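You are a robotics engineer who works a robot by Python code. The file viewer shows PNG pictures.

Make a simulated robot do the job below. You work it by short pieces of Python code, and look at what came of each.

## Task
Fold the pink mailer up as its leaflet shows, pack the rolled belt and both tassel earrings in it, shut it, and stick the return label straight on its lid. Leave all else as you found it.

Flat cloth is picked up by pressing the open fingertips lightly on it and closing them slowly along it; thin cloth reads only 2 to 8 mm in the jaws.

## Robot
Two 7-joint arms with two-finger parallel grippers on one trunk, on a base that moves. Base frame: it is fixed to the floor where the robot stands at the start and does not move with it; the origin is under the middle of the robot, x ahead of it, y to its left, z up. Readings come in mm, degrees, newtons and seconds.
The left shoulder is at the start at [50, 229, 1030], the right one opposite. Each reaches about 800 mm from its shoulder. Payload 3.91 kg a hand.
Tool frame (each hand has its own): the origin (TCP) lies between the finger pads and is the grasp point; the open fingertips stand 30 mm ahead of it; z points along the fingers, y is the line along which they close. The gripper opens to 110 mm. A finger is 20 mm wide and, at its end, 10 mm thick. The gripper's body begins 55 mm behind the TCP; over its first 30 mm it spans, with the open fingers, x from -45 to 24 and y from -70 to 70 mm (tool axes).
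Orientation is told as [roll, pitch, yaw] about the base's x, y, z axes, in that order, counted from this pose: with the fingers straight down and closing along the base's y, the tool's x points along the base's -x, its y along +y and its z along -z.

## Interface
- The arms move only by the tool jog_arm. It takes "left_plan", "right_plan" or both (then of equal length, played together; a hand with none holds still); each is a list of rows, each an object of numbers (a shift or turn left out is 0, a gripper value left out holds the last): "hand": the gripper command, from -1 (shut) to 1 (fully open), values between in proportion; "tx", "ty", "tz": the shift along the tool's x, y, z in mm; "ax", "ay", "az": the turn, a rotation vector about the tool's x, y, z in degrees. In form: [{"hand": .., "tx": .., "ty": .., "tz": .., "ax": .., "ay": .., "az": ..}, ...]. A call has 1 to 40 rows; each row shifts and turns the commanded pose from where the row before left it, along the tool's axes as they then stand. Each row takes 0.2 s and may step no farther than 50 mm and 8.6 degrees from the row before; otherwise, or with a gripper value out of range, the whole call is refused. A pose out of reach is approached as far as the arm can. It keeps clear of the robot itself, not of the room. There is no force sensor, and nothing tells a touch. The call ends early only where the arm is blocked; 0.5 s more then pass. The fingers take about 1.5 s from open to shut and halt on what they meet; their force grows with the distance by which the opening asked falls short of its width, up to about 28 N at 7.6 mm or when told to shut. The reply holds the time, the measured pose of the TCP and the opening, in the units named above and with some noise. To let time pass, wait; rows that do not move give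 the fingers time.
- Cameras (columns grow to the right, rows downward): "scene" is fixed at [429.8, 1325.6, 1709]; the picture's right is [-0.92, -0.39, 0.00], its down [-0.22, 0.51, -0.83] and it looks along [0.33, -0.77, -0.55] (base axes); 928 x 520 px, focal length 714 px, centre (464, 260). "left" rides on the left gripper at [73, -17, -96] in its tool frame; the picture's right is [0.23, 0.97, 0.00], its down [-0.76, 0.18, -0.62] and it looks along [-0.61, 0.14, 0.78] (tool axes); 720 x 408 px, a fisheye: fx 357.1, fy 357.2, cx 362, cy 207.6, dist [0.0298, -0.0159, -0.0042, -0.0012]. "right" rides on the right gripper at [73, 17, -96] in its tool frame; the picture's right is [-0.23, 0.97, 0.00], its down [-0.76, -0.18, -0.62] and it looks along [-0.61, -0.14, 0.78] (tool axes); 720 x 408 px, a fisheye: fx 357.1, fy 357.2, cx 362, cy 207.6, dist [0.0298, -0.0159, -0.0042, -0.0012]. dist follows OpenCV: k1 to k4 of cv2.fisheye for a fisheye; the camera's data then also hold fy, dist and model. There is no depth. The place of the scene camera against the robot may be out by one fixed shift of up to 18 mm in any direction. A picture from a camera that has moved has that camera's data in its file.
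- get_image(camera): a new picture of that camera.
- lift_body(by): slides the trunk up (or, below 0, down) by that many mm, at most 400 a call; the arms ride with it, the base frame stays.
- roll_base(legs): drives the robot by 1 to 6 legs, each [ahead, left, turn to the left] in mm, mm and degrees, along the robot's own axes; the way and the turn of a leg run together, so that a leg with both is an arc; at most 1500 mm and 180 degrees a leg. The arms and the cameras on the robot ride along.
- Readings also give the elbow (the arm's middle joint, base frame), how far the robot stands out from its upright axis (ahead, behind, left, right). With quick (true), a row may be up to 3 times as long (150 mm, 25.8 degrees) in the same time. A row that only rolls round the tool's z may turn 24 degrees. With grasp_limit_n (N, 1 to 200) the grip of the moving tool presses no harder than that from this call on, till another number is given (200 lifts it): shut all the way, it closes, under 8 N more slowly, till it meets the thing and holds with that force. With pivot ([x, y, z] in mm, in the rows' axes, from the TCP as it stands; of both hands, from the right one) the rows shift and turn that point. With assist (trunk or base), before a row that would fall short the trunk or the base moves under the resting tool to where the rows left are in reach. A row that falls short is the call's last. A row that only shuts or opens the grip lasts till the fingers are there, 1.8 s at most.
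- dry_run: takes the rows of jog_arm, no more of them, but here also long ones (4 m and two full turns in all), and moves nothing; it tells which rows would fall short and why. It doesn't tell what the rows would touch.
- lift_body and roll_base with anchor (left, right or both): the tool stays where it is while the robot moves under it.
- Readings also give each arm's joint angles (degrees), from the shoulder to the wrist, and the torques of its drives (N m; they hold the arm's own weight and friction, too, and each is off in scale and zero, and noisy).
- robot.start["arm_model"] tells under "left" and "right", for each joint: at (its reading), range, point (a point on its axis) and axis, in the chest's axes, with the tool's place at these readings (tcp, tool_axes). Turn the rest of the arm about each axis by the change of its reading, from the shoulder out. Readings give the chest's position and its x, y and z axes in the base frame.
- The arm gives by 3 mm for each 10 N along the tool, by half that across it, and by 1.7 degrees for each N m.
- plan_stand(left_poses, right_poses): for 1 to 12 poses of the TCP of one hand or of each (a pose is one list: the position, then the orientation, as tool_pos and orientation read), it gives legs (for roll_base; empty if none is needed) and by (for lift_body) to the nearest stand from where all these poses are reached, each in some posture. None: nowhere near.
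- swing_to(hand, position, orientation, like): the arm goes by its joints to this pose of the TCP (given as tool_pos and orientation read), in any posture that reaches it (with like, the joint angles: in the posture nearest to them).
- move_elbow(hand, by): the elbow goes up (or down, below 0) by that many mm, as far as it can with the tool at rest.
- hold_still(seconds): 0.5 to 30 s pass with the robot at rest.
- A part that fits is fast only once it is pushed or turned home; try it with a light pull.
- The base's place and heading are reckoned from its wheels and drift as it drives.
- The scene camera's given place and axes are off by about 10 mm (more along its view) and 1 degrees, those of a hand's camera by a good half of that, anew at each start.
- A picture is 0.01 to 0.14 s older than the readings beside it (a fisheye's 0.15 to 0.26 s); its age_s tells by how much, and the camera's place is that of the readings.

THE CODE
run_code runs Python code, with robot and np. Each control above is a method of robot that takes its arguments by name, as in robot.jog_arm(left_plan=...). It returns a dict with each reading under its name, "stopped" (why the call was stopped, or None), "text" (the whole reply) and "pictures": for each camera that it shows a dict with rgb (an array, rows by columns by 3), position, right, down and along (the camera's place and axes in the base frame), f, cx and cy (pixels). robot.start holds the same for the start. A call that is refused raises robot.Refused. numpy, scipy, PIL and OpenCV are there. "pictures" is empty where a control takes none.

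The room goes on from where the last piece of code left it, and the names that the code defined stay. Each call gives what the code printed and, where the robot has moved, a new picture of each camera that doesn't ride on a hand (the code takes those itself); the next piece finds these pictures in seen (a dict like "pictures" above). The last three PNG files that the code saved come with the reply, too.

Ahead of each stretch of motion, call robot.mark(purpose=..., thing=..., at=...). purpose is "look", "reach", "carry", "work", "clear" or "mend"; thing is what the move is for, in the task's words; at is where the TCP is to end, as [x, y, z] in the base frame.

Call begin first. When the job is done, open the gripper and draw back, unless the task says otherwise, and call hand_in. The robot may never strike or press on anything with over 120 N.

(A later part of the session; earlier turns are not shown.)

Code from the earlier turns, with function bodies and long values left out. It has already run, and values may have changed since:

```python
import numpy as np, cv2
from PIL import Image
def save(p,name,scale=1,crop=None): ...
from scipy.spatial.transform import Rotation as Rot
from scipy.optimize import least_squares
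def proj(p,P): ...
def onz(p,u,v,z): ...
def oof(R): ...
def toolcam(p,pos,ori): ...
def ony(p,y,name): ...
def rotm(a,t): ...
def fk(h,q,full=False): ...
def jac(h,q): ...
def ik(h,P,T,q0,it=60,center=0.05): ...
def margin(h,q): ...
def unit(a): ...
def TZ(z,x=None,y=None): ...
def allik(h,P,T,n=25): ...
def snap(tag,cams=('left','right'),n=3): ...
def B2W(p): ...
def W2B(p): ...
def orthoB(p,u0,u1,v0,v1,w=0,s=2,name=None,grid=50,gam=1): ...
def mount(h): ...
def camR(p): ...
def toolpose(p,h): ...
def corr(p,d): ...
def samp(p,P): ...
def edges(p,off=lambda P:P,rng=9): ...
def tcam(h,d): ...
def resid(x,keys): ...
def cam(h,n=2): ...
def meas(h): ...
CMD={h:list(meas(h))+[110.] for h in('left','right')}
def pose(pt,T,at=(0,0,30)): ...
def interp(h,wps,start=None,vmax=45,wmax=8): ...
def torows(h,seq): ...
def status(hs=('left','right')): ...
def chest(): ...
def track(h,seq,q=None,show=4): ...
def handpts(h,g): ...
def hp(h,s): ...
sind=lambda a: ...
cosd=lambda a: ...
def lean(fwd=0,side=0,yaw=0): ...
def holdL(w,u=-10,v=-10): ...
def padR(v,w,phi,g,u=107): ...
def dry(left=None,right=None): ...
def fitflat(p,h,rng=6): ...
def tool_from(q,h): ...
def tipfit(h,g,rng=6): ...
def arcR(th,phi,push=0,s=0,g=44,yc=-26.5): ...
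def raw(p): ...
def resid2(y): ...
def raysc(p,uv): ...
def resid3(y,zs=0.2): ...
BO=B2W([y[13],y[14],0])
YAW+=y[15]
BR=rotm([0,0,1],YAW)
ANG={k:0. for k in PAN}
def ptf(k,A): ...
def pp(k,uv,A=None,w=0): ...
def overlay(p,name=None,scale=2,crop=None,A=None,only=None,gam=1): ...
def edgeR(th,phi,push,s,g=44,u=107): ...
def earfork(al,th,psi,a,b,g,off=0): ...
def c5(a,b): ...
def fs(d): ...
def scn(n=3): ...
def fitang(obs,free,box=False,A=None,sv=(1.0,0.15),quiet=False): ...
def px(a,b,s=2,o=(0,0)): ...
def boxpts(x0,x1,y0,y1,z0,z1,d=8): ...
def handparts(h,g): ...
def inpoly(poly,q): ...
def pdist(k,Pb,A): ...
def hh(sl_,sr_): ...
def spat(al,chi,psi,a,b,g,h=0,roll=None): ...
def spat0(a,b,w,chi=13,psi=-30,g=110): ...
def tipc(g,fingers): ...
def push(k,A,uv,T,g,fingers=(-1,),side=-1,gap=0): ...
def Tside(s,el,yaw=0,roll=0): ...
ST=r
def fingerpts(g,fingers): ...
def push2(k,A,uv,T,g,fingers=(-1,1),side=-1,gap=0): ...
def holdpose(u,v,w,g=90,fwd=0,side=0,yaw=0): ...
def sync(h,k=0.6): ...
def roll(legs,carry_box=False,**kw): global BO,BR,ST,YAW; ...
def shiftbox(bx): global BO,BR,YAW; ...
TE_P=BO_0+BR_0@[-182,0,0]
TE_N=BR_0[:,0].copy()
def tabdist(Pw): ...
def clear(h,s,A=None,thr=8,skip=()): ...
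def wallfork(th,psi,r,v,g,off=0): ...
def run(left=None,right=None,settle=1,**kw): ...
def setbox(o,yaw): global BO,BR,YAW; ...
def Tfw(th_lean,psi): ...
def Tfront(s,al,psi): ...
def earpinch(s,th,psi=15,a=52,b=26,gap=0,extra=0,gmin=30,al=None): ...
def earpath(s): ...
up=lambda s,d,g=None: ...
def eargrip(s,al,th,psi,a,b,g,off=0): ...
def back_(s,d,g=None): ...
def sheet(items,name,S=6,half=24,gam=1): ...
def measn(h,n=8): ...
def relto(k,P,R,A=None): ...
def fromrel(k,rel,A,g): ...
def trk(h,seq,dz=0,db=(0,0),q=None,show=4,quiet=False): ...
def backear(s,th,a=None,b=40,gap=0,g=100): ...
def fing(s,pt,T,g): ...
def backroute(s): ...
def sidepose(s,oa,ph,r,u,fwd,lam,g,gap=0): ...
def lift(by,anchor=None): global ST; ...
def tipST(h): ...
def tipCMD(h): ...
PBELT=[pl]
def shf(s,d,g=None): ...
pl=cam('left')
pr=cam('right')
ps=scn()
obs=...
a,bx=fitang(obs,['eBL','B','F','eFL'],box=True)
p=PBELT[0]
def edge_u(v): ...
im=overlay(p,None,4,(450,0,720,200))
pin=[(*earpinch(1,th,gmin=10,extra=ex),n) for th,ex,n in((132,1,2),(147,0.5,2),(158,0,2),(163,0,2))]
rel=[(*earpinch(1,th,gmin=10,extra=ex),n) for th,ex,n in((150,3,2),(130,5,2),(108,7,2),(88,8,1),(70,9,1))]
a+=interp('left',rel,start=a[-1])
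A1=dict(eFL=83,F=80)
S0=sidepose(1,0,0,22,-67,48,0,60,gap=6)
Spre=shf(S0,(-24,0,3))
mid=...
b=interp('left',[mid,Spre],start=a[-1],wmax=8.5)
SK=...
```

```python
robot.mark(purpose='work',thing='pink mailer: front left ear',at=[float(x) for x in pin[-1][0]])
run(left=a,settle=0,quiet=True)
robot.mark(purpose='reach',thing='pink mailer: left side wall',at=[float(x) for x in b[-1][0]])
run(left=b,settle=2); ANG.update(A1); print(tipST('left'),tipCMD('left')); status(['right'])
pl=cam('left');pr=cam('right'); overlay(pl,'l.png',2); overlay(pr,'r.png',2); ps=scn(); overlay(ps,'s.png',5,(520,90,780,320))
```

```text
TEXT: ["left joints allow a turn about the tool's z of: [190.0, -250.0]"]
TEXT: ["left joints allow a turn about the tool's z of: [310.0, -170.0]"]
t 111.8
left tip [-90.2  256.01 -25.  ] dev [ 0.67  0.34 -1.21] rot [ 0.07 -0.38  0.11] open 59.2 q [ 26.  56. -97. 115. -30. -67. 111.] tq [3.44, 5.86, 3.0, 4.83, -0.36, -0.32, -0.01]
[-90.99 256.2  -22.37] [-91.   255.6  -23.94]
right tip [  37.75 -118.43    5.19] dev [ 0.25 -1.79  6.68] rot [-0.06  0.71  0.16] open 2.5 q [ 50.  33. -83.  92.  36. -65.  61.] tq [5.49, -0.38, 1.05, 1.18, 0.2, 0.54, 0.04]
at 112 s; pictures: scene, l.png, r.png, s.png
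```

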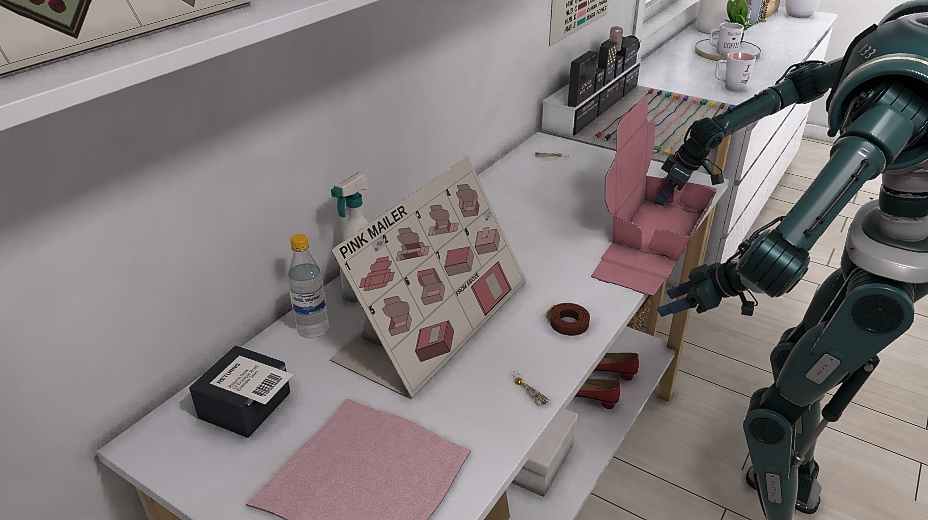

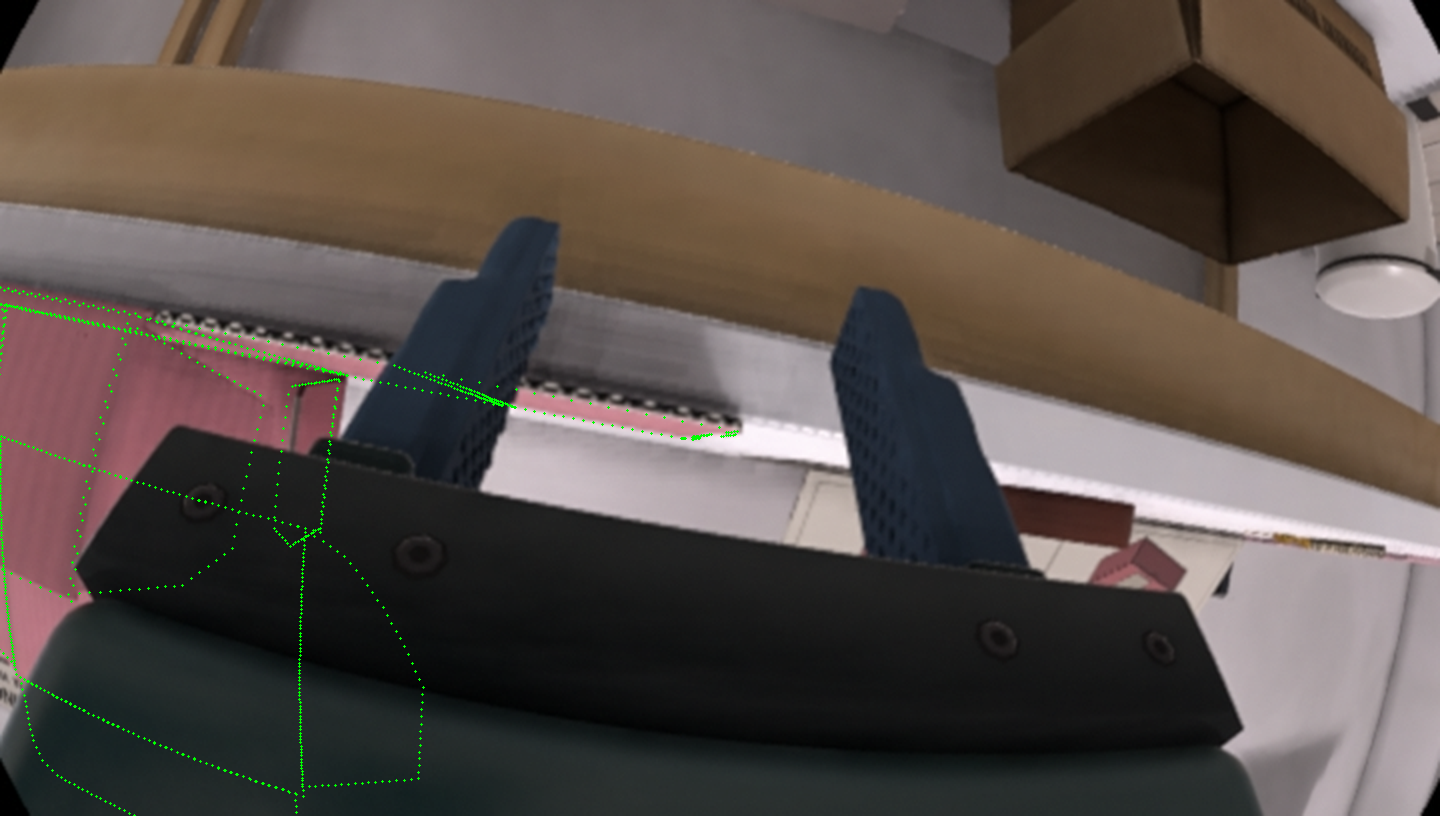

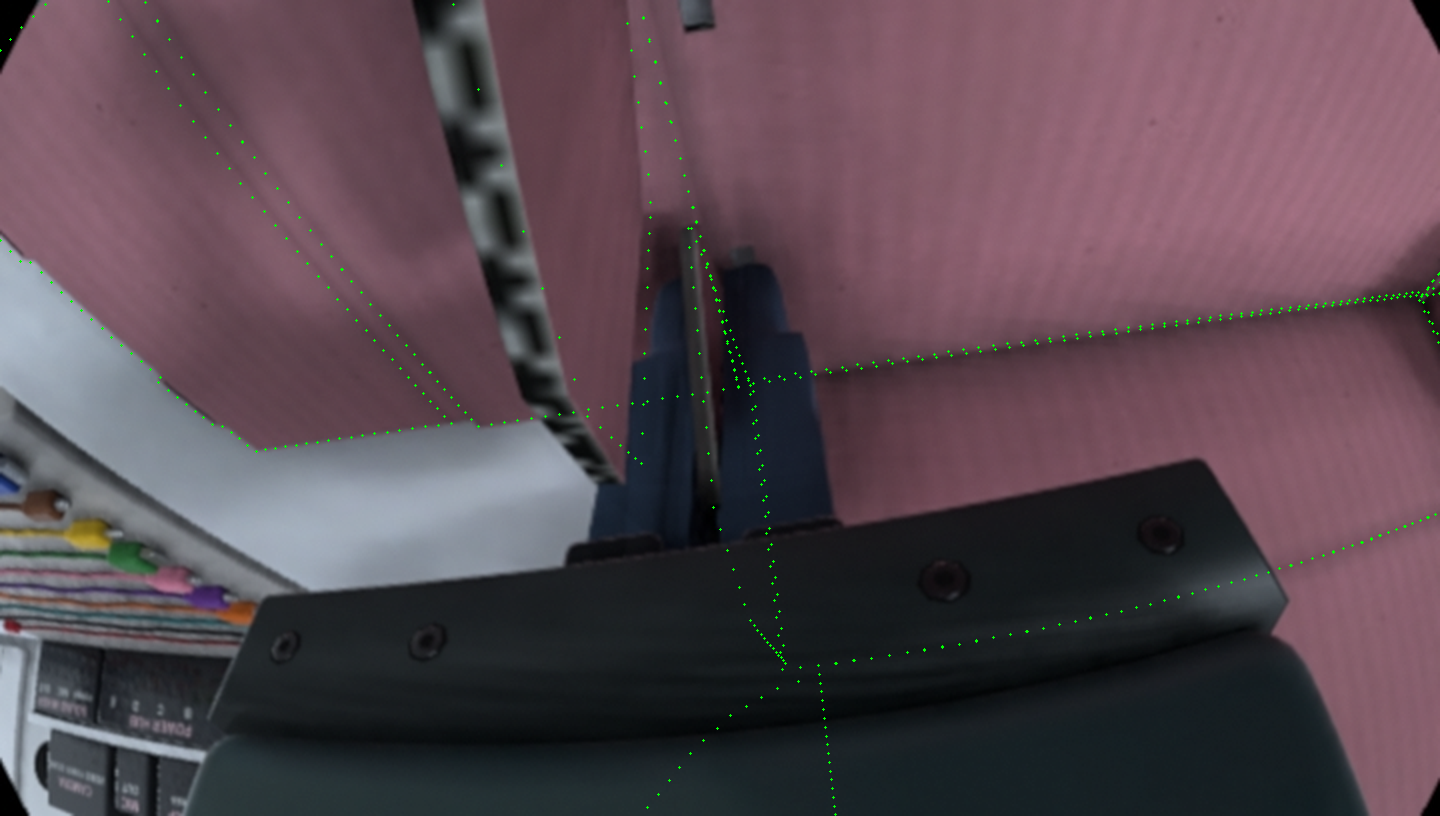

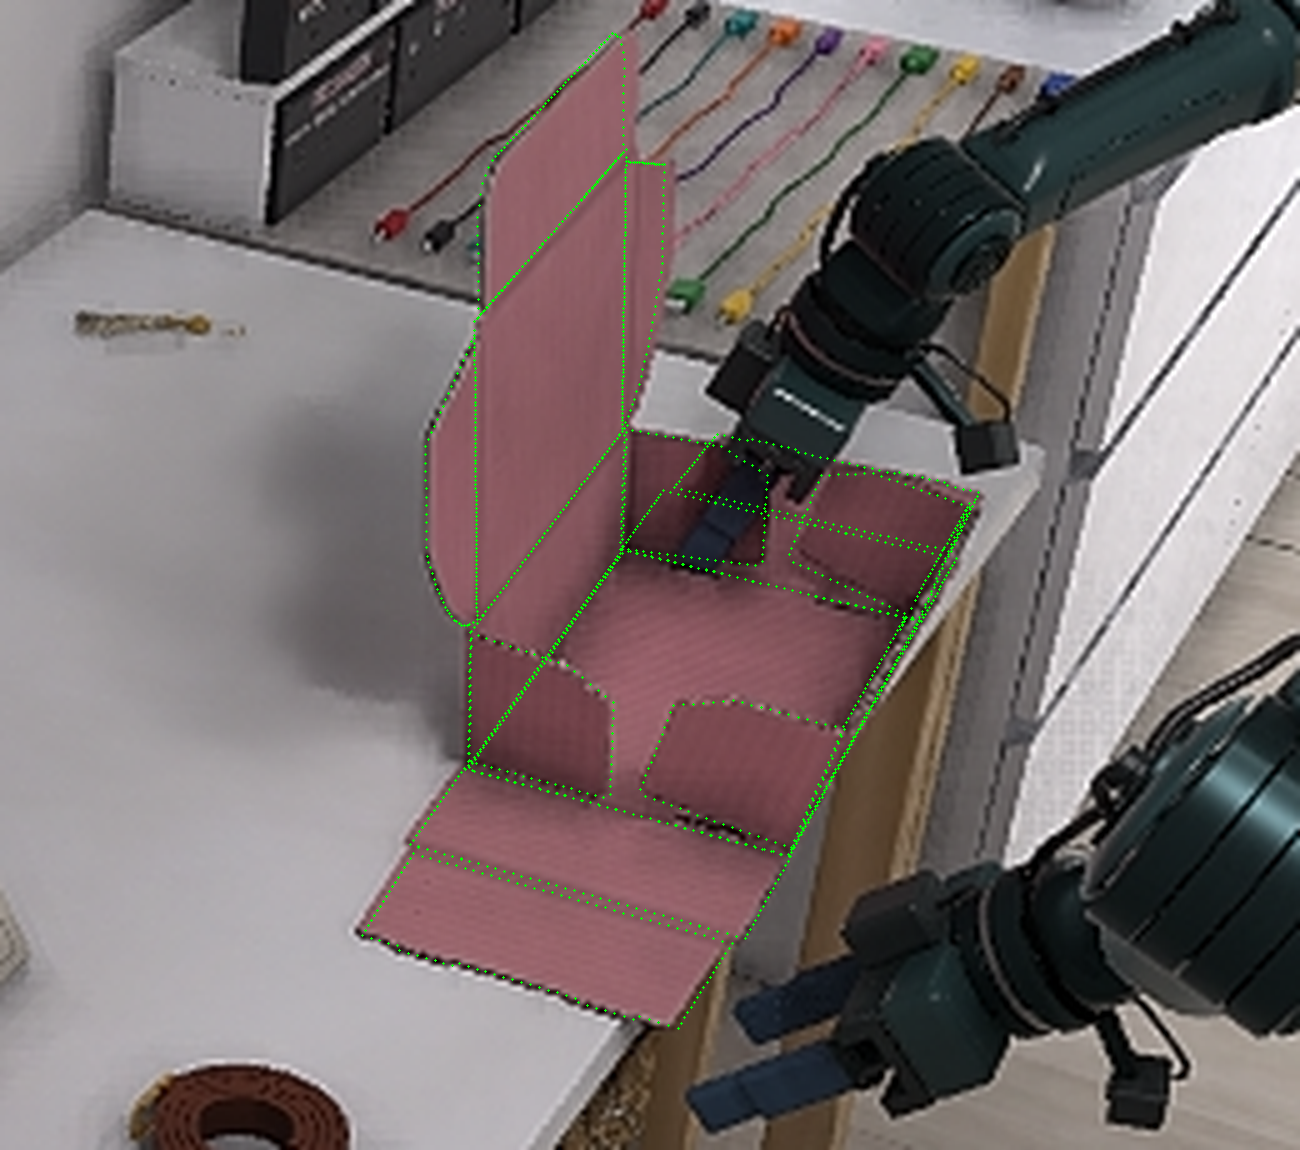

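```python
keys=[(*S0,2)]+[(*sidepose(1,*k,60),n) for k,n in zip(SK[:7],(2,2,2,2,2,2,2))]
a=interp('left',keys)
if dry(left=a):
    robot.mark(purpose='work',thing='pink mailer: left side wall',at=[float(x) for x in a[-1][0]])
    run(left=a,settle=2); ANG.update(oL=88,sL=13,iL=13,eFL=87,eBL=87); print(tipST('left'),tipCMD('left'))
    pl=cam('left');pr=cam('right'); overlay(pl,'l.png',2); ps=scn(); overlay(ps,'s.png',5,(520,90,780,320))
```

```text
every row is in reach
TEXT: ["left joints allow a turn about the tool's z of: [240.0, -110.0]"]
t 115.7
left tip [-11.07 150.29  94.16] dev [-1.08  3.61  0.77] rot [ 0.56 -0.18 -0.41] open 58.3 q [ 64.  52. -88. 110.  70. -58.  65.] tq [10.95, -0.98, 8.66, 3.21, 0.4, 1.75, 0.14]
[-12.29 150.83  97.04] [-10.   146.44  93.48]
at 116 s; pictures: scene, l.png, s.png
```

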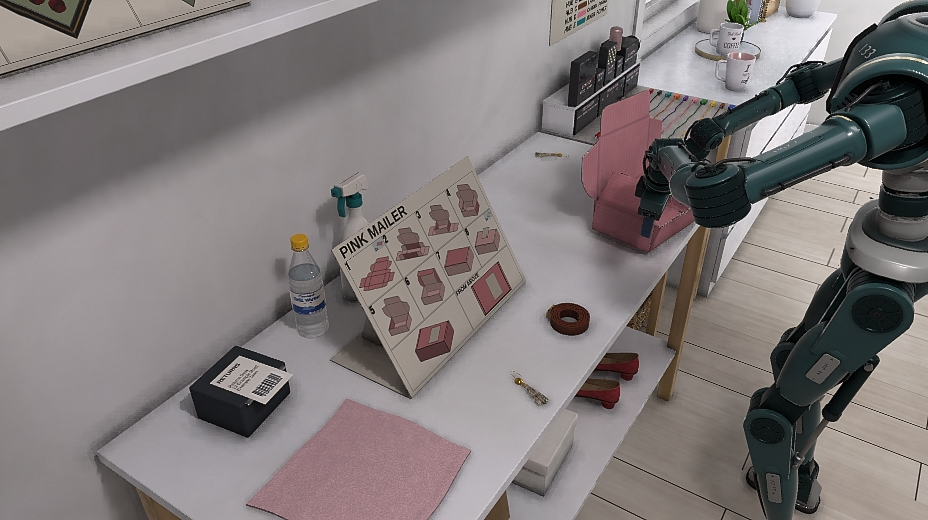

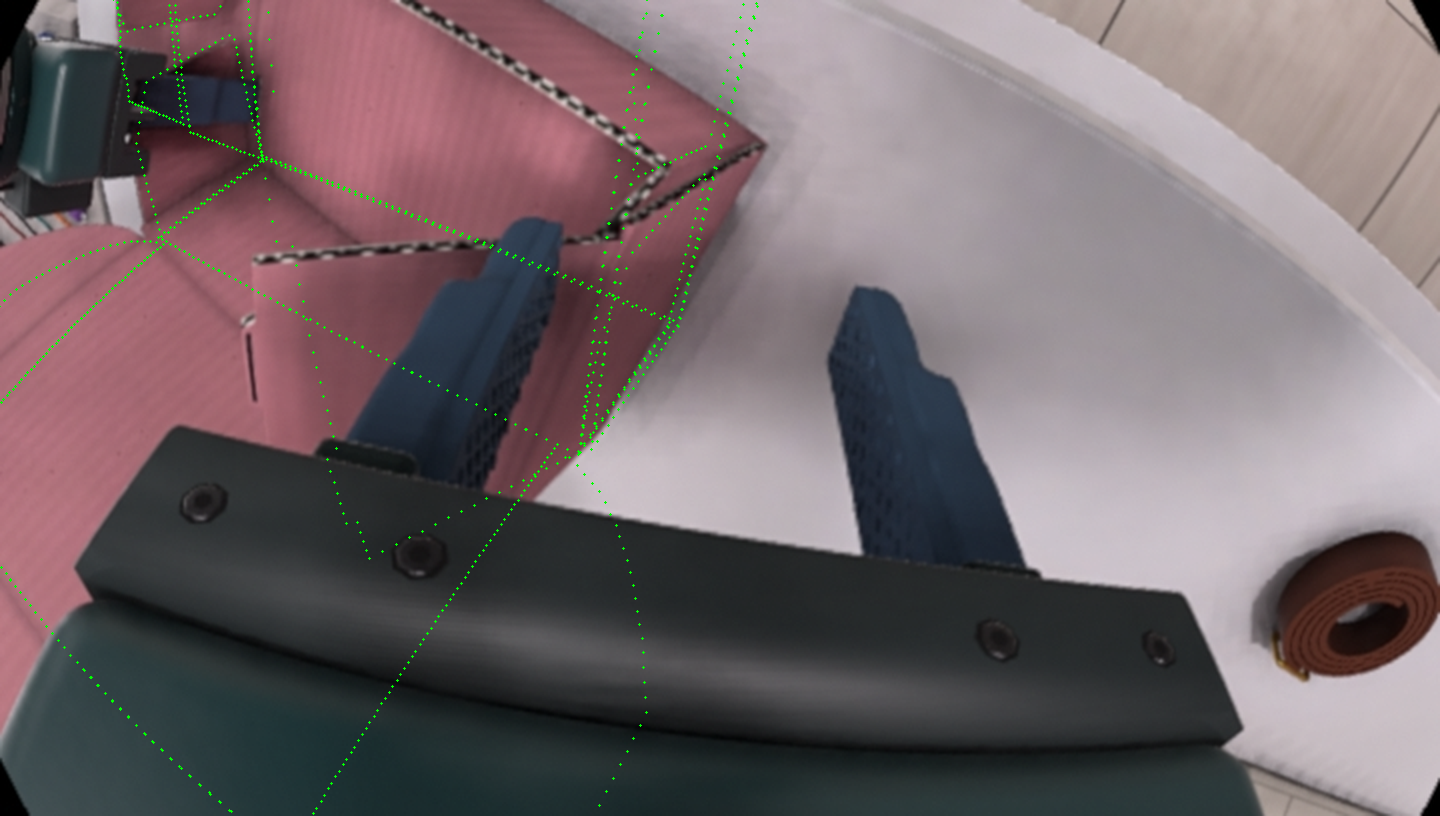

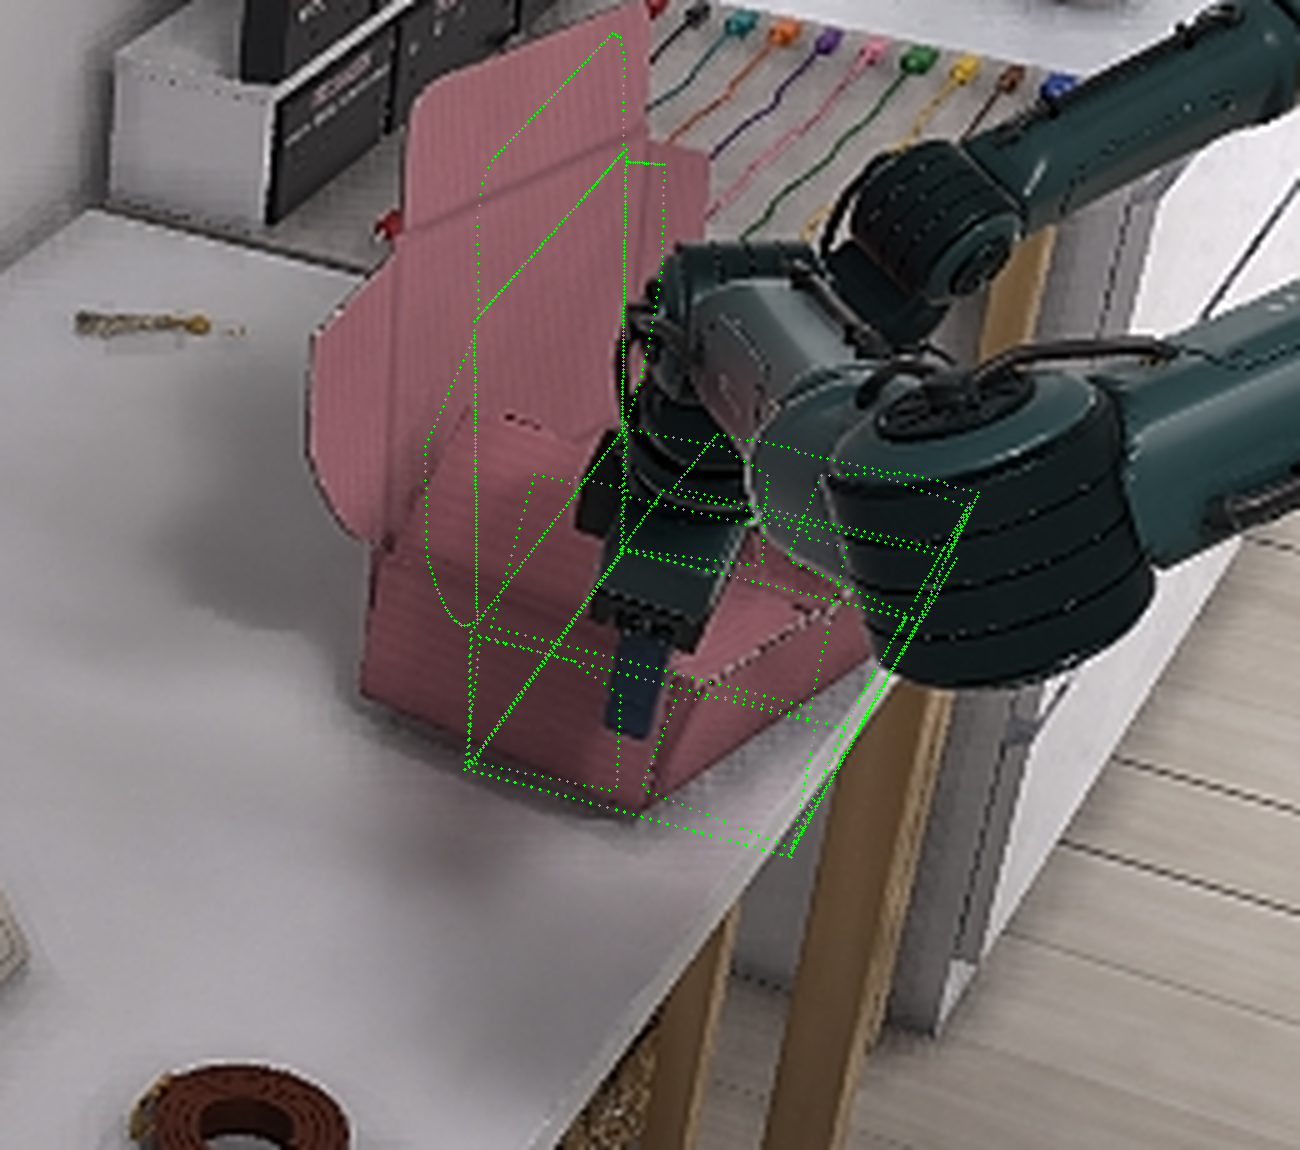

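```python
status(['right']); save(pl,'l.png',2); save(pr,'r.png',2); save(ps,'s.png',7,(565,100,725,270))
```

```text
right tip [  43.62 -123.75    4.89] dev [ 5.53 -6.74  6.14] rot [ 0.07 -0.48 -1.97] open 5.5 q [ 49.  33. -82.  92.  34. -64.  63.] tq [2.13, -4.19, -1.29, 4.78, 1.63, 1.15, -0.79]
at 116 s; pictures: l.png, r.png, s.png
```

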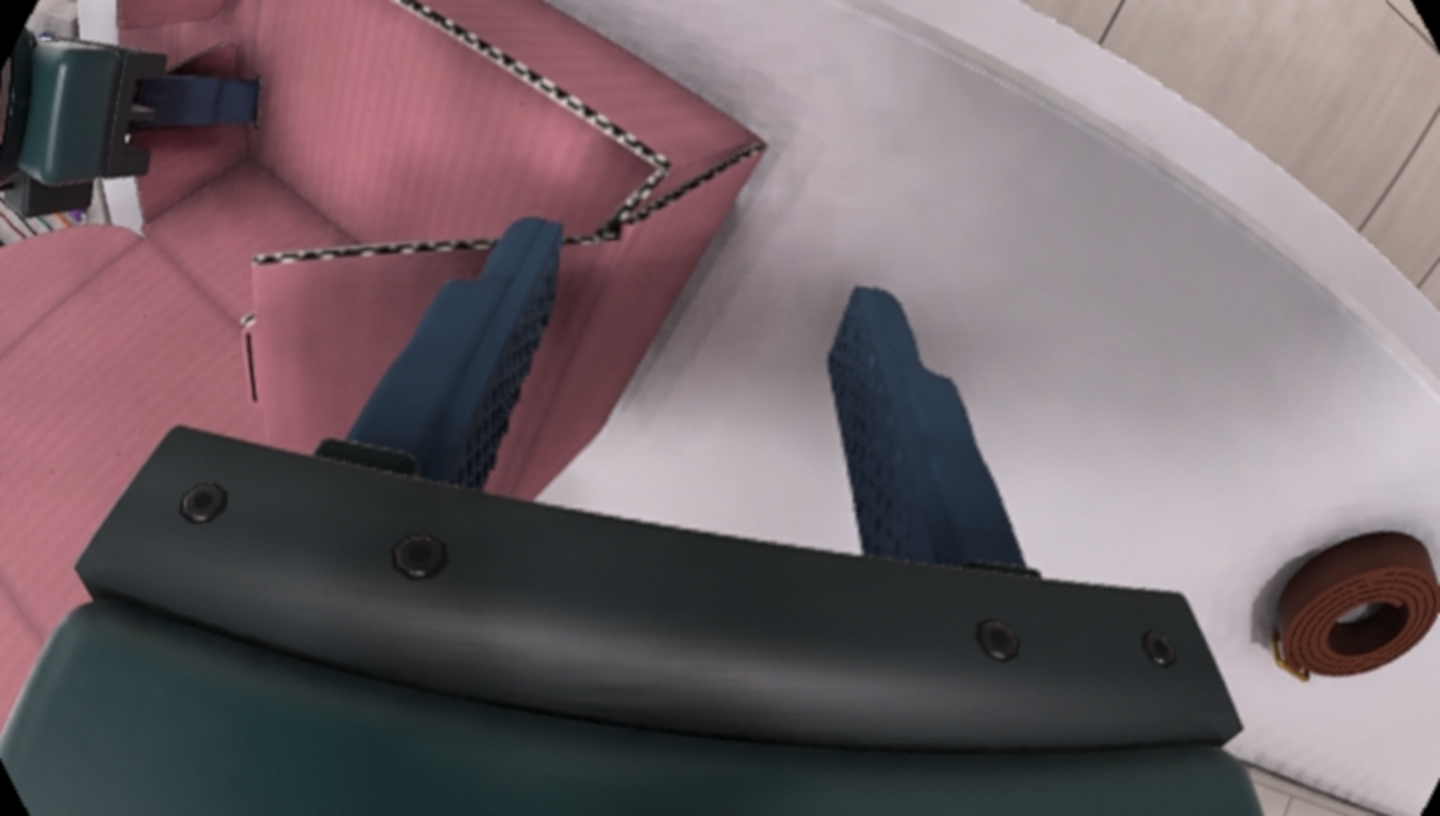

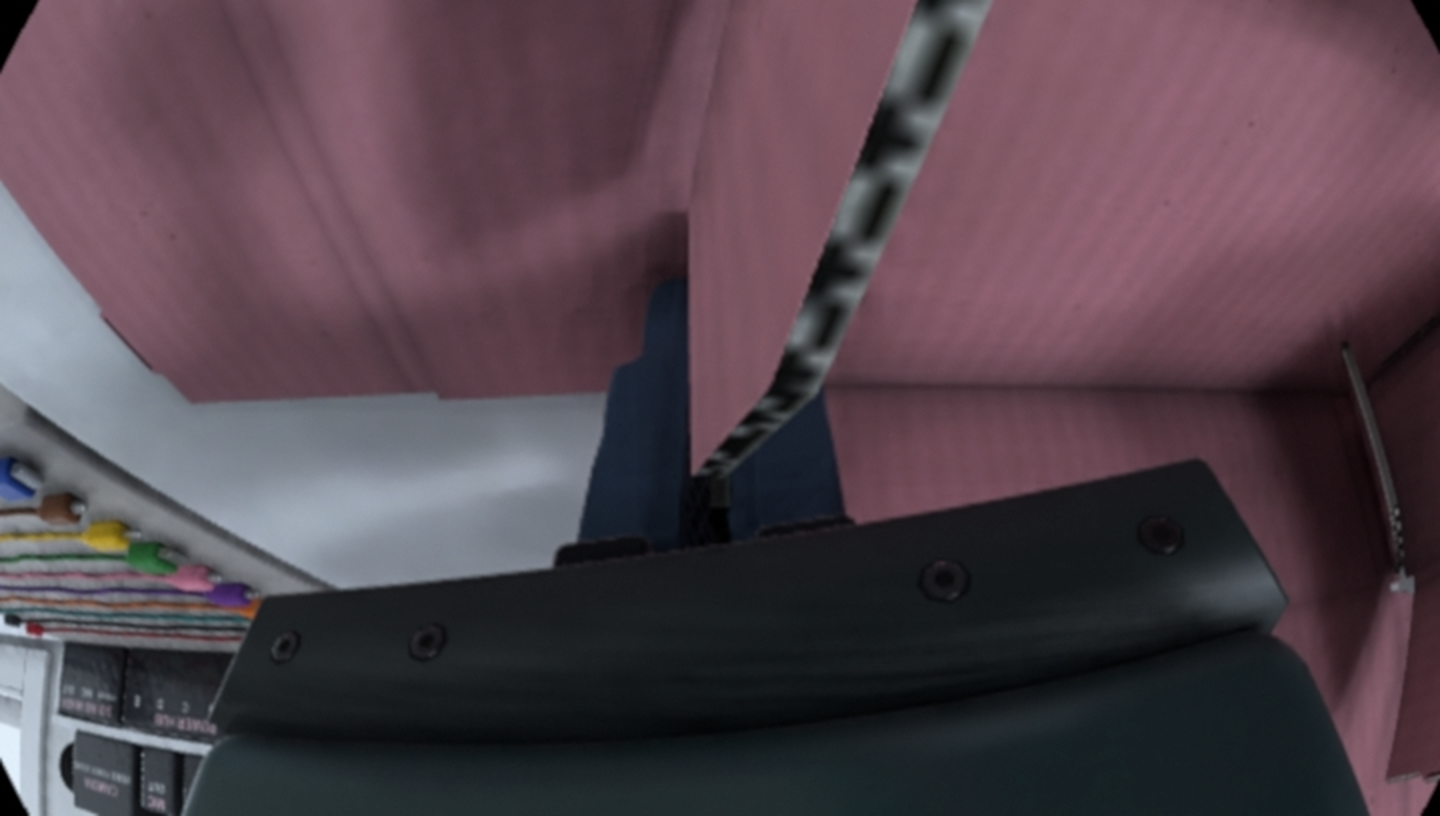

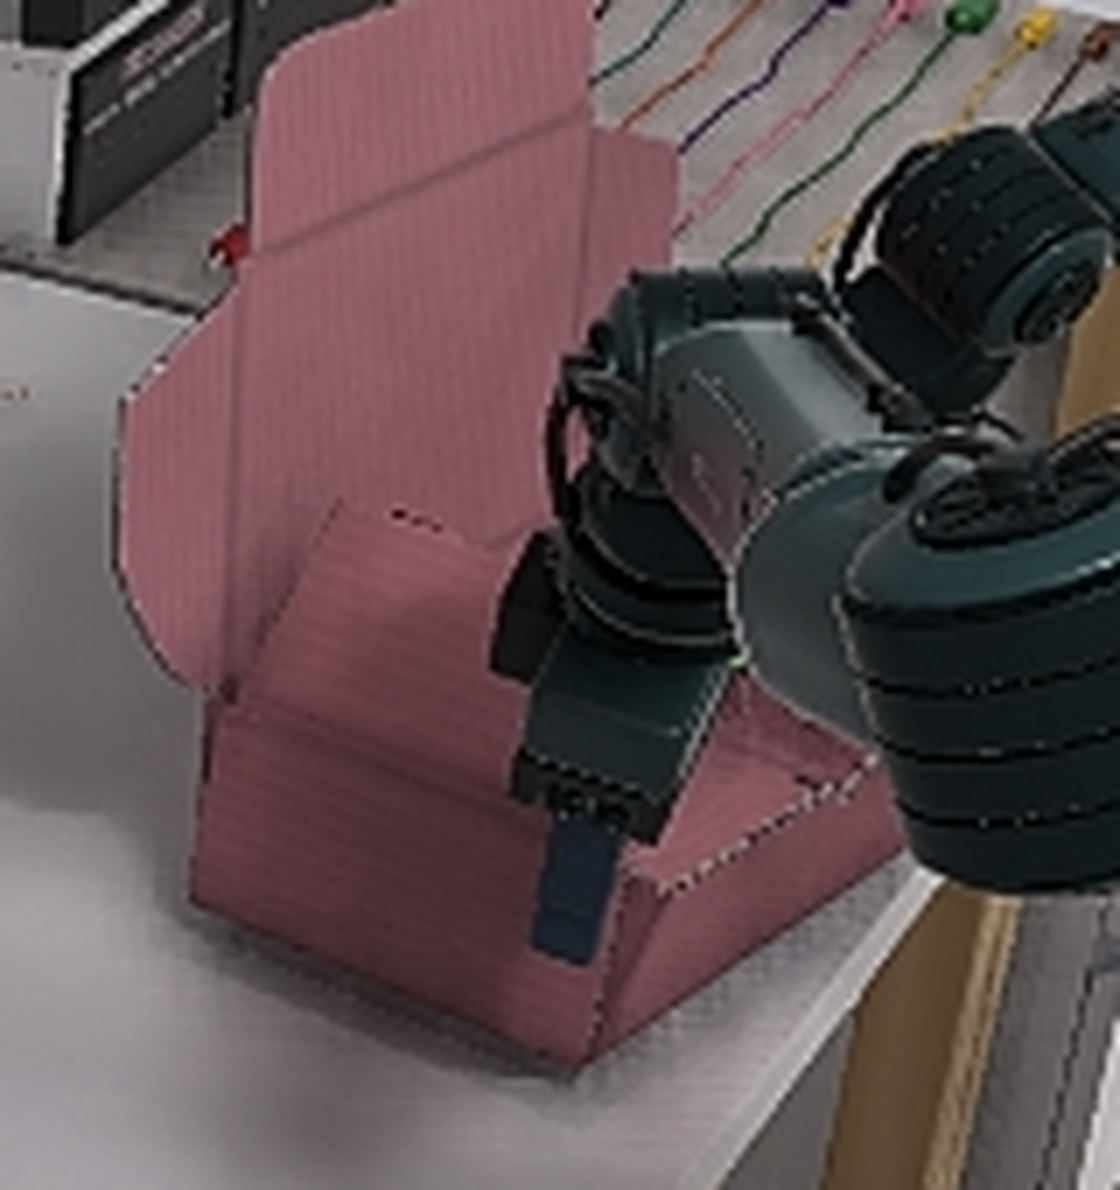

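```python
def fit6(obs,free,A=None,x0=None,sb=(40,40,20,8,8,30),sv=(1.0,0.15)):
    A=dict(ANG if A is None else A); pics=[]
    for o in obs:
        if not any(o[0] is q for q in pics): pics.append(o[0])
    nf=len(free)
    def f(z):
        B=dict(A); B.update(zip(free,z[:nf])); bx=z[nf:nf+6]; res=[]; cs=[corr(p,z[nf+6+6*i:nf+12+6*i]) for i,p in enumerate(pics)]
        Rb=Rot.from_euler('xyz',bx[3:],degrees=True).as_matrix()
        for p,k,uv,q_ in obs:
            q=cs[[p is t for t in pics].index(True)]; P=Rb@pp(k,uv[:2],B,uv[2] if len(uv)>2 else 0)+bx[:3]
            res+=list(proj(q,B2W(P))-q_)
        e=z[nf+6:].reshape(-1,6)
        return np.r_[res,bx/np.array(sb),(e[:,:3]/sv[0]).ravel(),(e[:,3:]/sv[1]).ravel(),(z[:nf]-[A[k] for k in free])/60]
    z0=np.r_[[A[k] for k in free],np.zeros(6) if x0 is None else x0,np.zeros(6*len(pics))]
    z0=least_squares(f,z0,x_scale='jac').x
    s=least_squares(f,z0,loss='soft_l1',x_scale='jac'); sd=np.sqrt(np.diag(np.linalg.inv(s.jac.T@s.jac)))
    print({k:(round(float(a),1),round(float(d),1)) for k,a,d in zip(free,s.x,sd)},'\nbox',s.x[nf:nf+6],sd[nf:nf+6],'\nres',s.fun[:2*len(obs)].reshape(-1,2).round(1).tolist())
    return dict(zip(free,map(float,s.x[:nf]))),s.x[nf:nf+6]
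def shift6(bx):
    global BO,BR,YAW
    BO=B2W(bx[:3]); BR=BR@Rot.from_euler('xyz',bx[3:],degrees=True).as_matrix(); e=Rot.from_matrix(BR).as_euler('xyz',degrees=True); YAW=e[2]; print('box',BO,e)
sp=lambda a,b:px(a,b,7,(565,100))
obs=[(pl,'F',(-149,117.3,-0.8),px(666,162)),(pl,'oL',(-77,120.1,-1.5),px(765,145)),(pl,'oL',(-77,193.2,-0.8),px(620,226)),(pl,'iL',(-70.5,271.2,-0.8),px(254,261)),(pl,'iL',(-52,274,-0.8),px(243,322)),
(pl,'base',(76.3,-117.3),px(250,158)),(pl,'oL',(77,120.1,-1.5),px(600,435)),(pl,'iL',(-73,199.6,-0.8),px(606,238)),
(pr,'iR',(70.5,-271.2),px(190,403)),(pr,'oR',(77,-193.2),px(438,399)),(pr,'eBL',(81,189.4,-0.8),px(1345,345)),(pr,'iL',(70.5,271.2,-0.8),px(1390,778)),
(ps,'oL',(77,120.1,-1.5),sp(192,900)),(ps,'oL',(-77,120.1,-1.5),sp(578,1072)),(ps,'iL',(70.5,271.2),sp(338,498)),(ps,'lid',(298.4,107),sp(245,262)),(ps,'F',(-149,117.3),sp(660,888)),(ps,'fL',(267,173.3),sp(122,403)),(ps,'fR',(267,-173.3),sp(678,148))]
a,bx=fit6(obs,['F','B','lid','oL','sL','iL','oR','eBL'],x0=[40,0,5,2,0,-15])
def wrench(h,dtau):
    c,C=chest(); J,p,t,_=jac(h,np.array(ST[h+'_joint angles'])); J=J.copy(); J[:3]/=1000
    w=np.linalg.lstsq(J.T,np.array(dtau),rcond=None)[0]; return (rotm([0,0,1],-YAW)@C@w[:3]).round(1),(rotm([0,0,1],-YAW)@C@w[3:]).round(2)
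print('right exerts',wrench('right',np.array([2.13,-4.19,-1.29,4.78,1.63,1.15,-0.79])-[5.49,-0.38,1.05,1.18,0.2,0.54,0.04]))
```

```text
{'F': (76.4, 0.7), 'B': (63.3, 7.1), 'lid': (30.7, 10.3), 'oL': (94.6, 0.8), 'sL': (-14.2, 8.9), 'iL': (47.4, 9.1), 'oR': (3.1, 0.8), 'eBL': (680.9, 1.6)} 
box [ 35.37   1.32   5.74   3.26  -0.59 -13.65] [1.07 1.06 1.31 0.3  0.38 0.24] 
res [[0.2, 0.3], [-0.2, -0.4], [0.8, -4.3], [-0.1, -1.8], [0.3, 2.3], [0.2, 2.1], [-0.2, -0.9], [-0.9, 3.4], [-0.7, -0.0], [0.3, -0.2], [0.0, 31.1], [-0.1, -0.1], [-0.7, -1.2], [0.6, -1.4], [0.7, -0.6], [0.4, 2.2], [1.6, -0.3], [-1.5, 2.6], [-2.2, 1.3]]
right exerts (array([-7.5,  4.2,  0.7]), array([0.27, 0.24, 0.97]))
at 116 s; pictures: none, as the robot has not moved
```

```python
obs=[o for i,o in enumerate(obs) if i!=10]+[(pl,'B',(149,-117.3),px(143,236)),(pr,'eBL',(81,189.4,-0.8),px(1345,345)),(pr,'eBL',(130,189.4,-0.8),px(1392,510))]
a,bx=fit6(obs,['F','B','lid','oL','sL','iL','oR','eBL'],x0=[35,1,5,3,0,-13],A=dict(ANG,eBL=95))
OLD=(BO.copy(),BR.copy(),YAW,dict(ANG))
shift6(bx); ANG.update(a)
Pl,Rl=meas('left'); Pl=(Pl+np.array(ST['left_tool_pos']))/2
rel=relto('iL',Pl,Rl); print('tool axes in iL frame\n',rel[1].round(2))
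for q in[(-10,-29,30),(10,-29,30),(-10,-36,30),(10,-36,30),(-10,-39,26),(10,-39,26),(-10,-39,0),(10,-39,0),(-10,-44,0),(10,-44,0)]: print(q,(rel[0]+rel[1]@q).round(1))
overlay(pl,'l.png',4,(100,40,420,260));overlay(pr,'r.png',2);overlay(ps,'s.png',7,(565,100,725,270))
```

```text
{'F': (76.1, 0.7), 'B': (82.0, 1.0), 'lid': (3.5, 1.7), 'oL': (94.4, 0.7), 'sL': (-17.8, 6.9), 'iL': (52.1, 6.8), 'oR': (3.3, 0.7), 'eBL': (143.4, 1.2)} 
box [ 35.12   1.71   6.23   3.39  -0.45 -13.66] [0.99 1.05 1.13 0.24 0.35 0.19] 
res [[-0.0, 0.2], [-0.1, -0.2], [0.6, -3.3], [-0.1, -2.1], [0.3, 1.7], [0.5, 2.0], [-0.1, -0.7], [-0.3, 5.0], [-0.8, -0.1], [0.7, -0.1], [-0.5, 0.9], [-1.2, -0.5], [0.2, -0.8], [0.2, 0.4], [0.2, -0.1], [1.2, 0.2], [0.1, 0.9], [-0.7, 0.0], [-0.7, -0.1], [0.9, 0.1], [-1.0, -0.5]]
box [ 597.86 -234.09  806.62] [  3.39  -0.45 -20.45]
tool axes in iL frame
 [[-0.96 -0.22  0.19]
 [ 0.1  -0.86 -0.5 ]
 [ 0.27 -0.46  0.85]]
(-10, -29, 30) [-64.1 212.3 -10.1]
(10, -29, 30) [-83.2 214.2  -4.7]
(-10, -36, 30) [-62.5 218.3  -6.9]
(10, -36, 30) [-81.7 220.3  -1.5]
(-10, -39, 26) [-62.6 222.9  -8.9]
(10, -39, 26) [-81.8 224.8  -3.5]
(-10, -39, 0) [-67.6 235.9 -30.9]
(10, -39, 0) [-86.7 237.8 -25.5]
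(-10, -44, 0) [-66.5 240.2 -28.6]
(10, -44, 0) [-85.6 242.1 -23.2]
at 116 s; pictures: l.png, r.png, s.png
```

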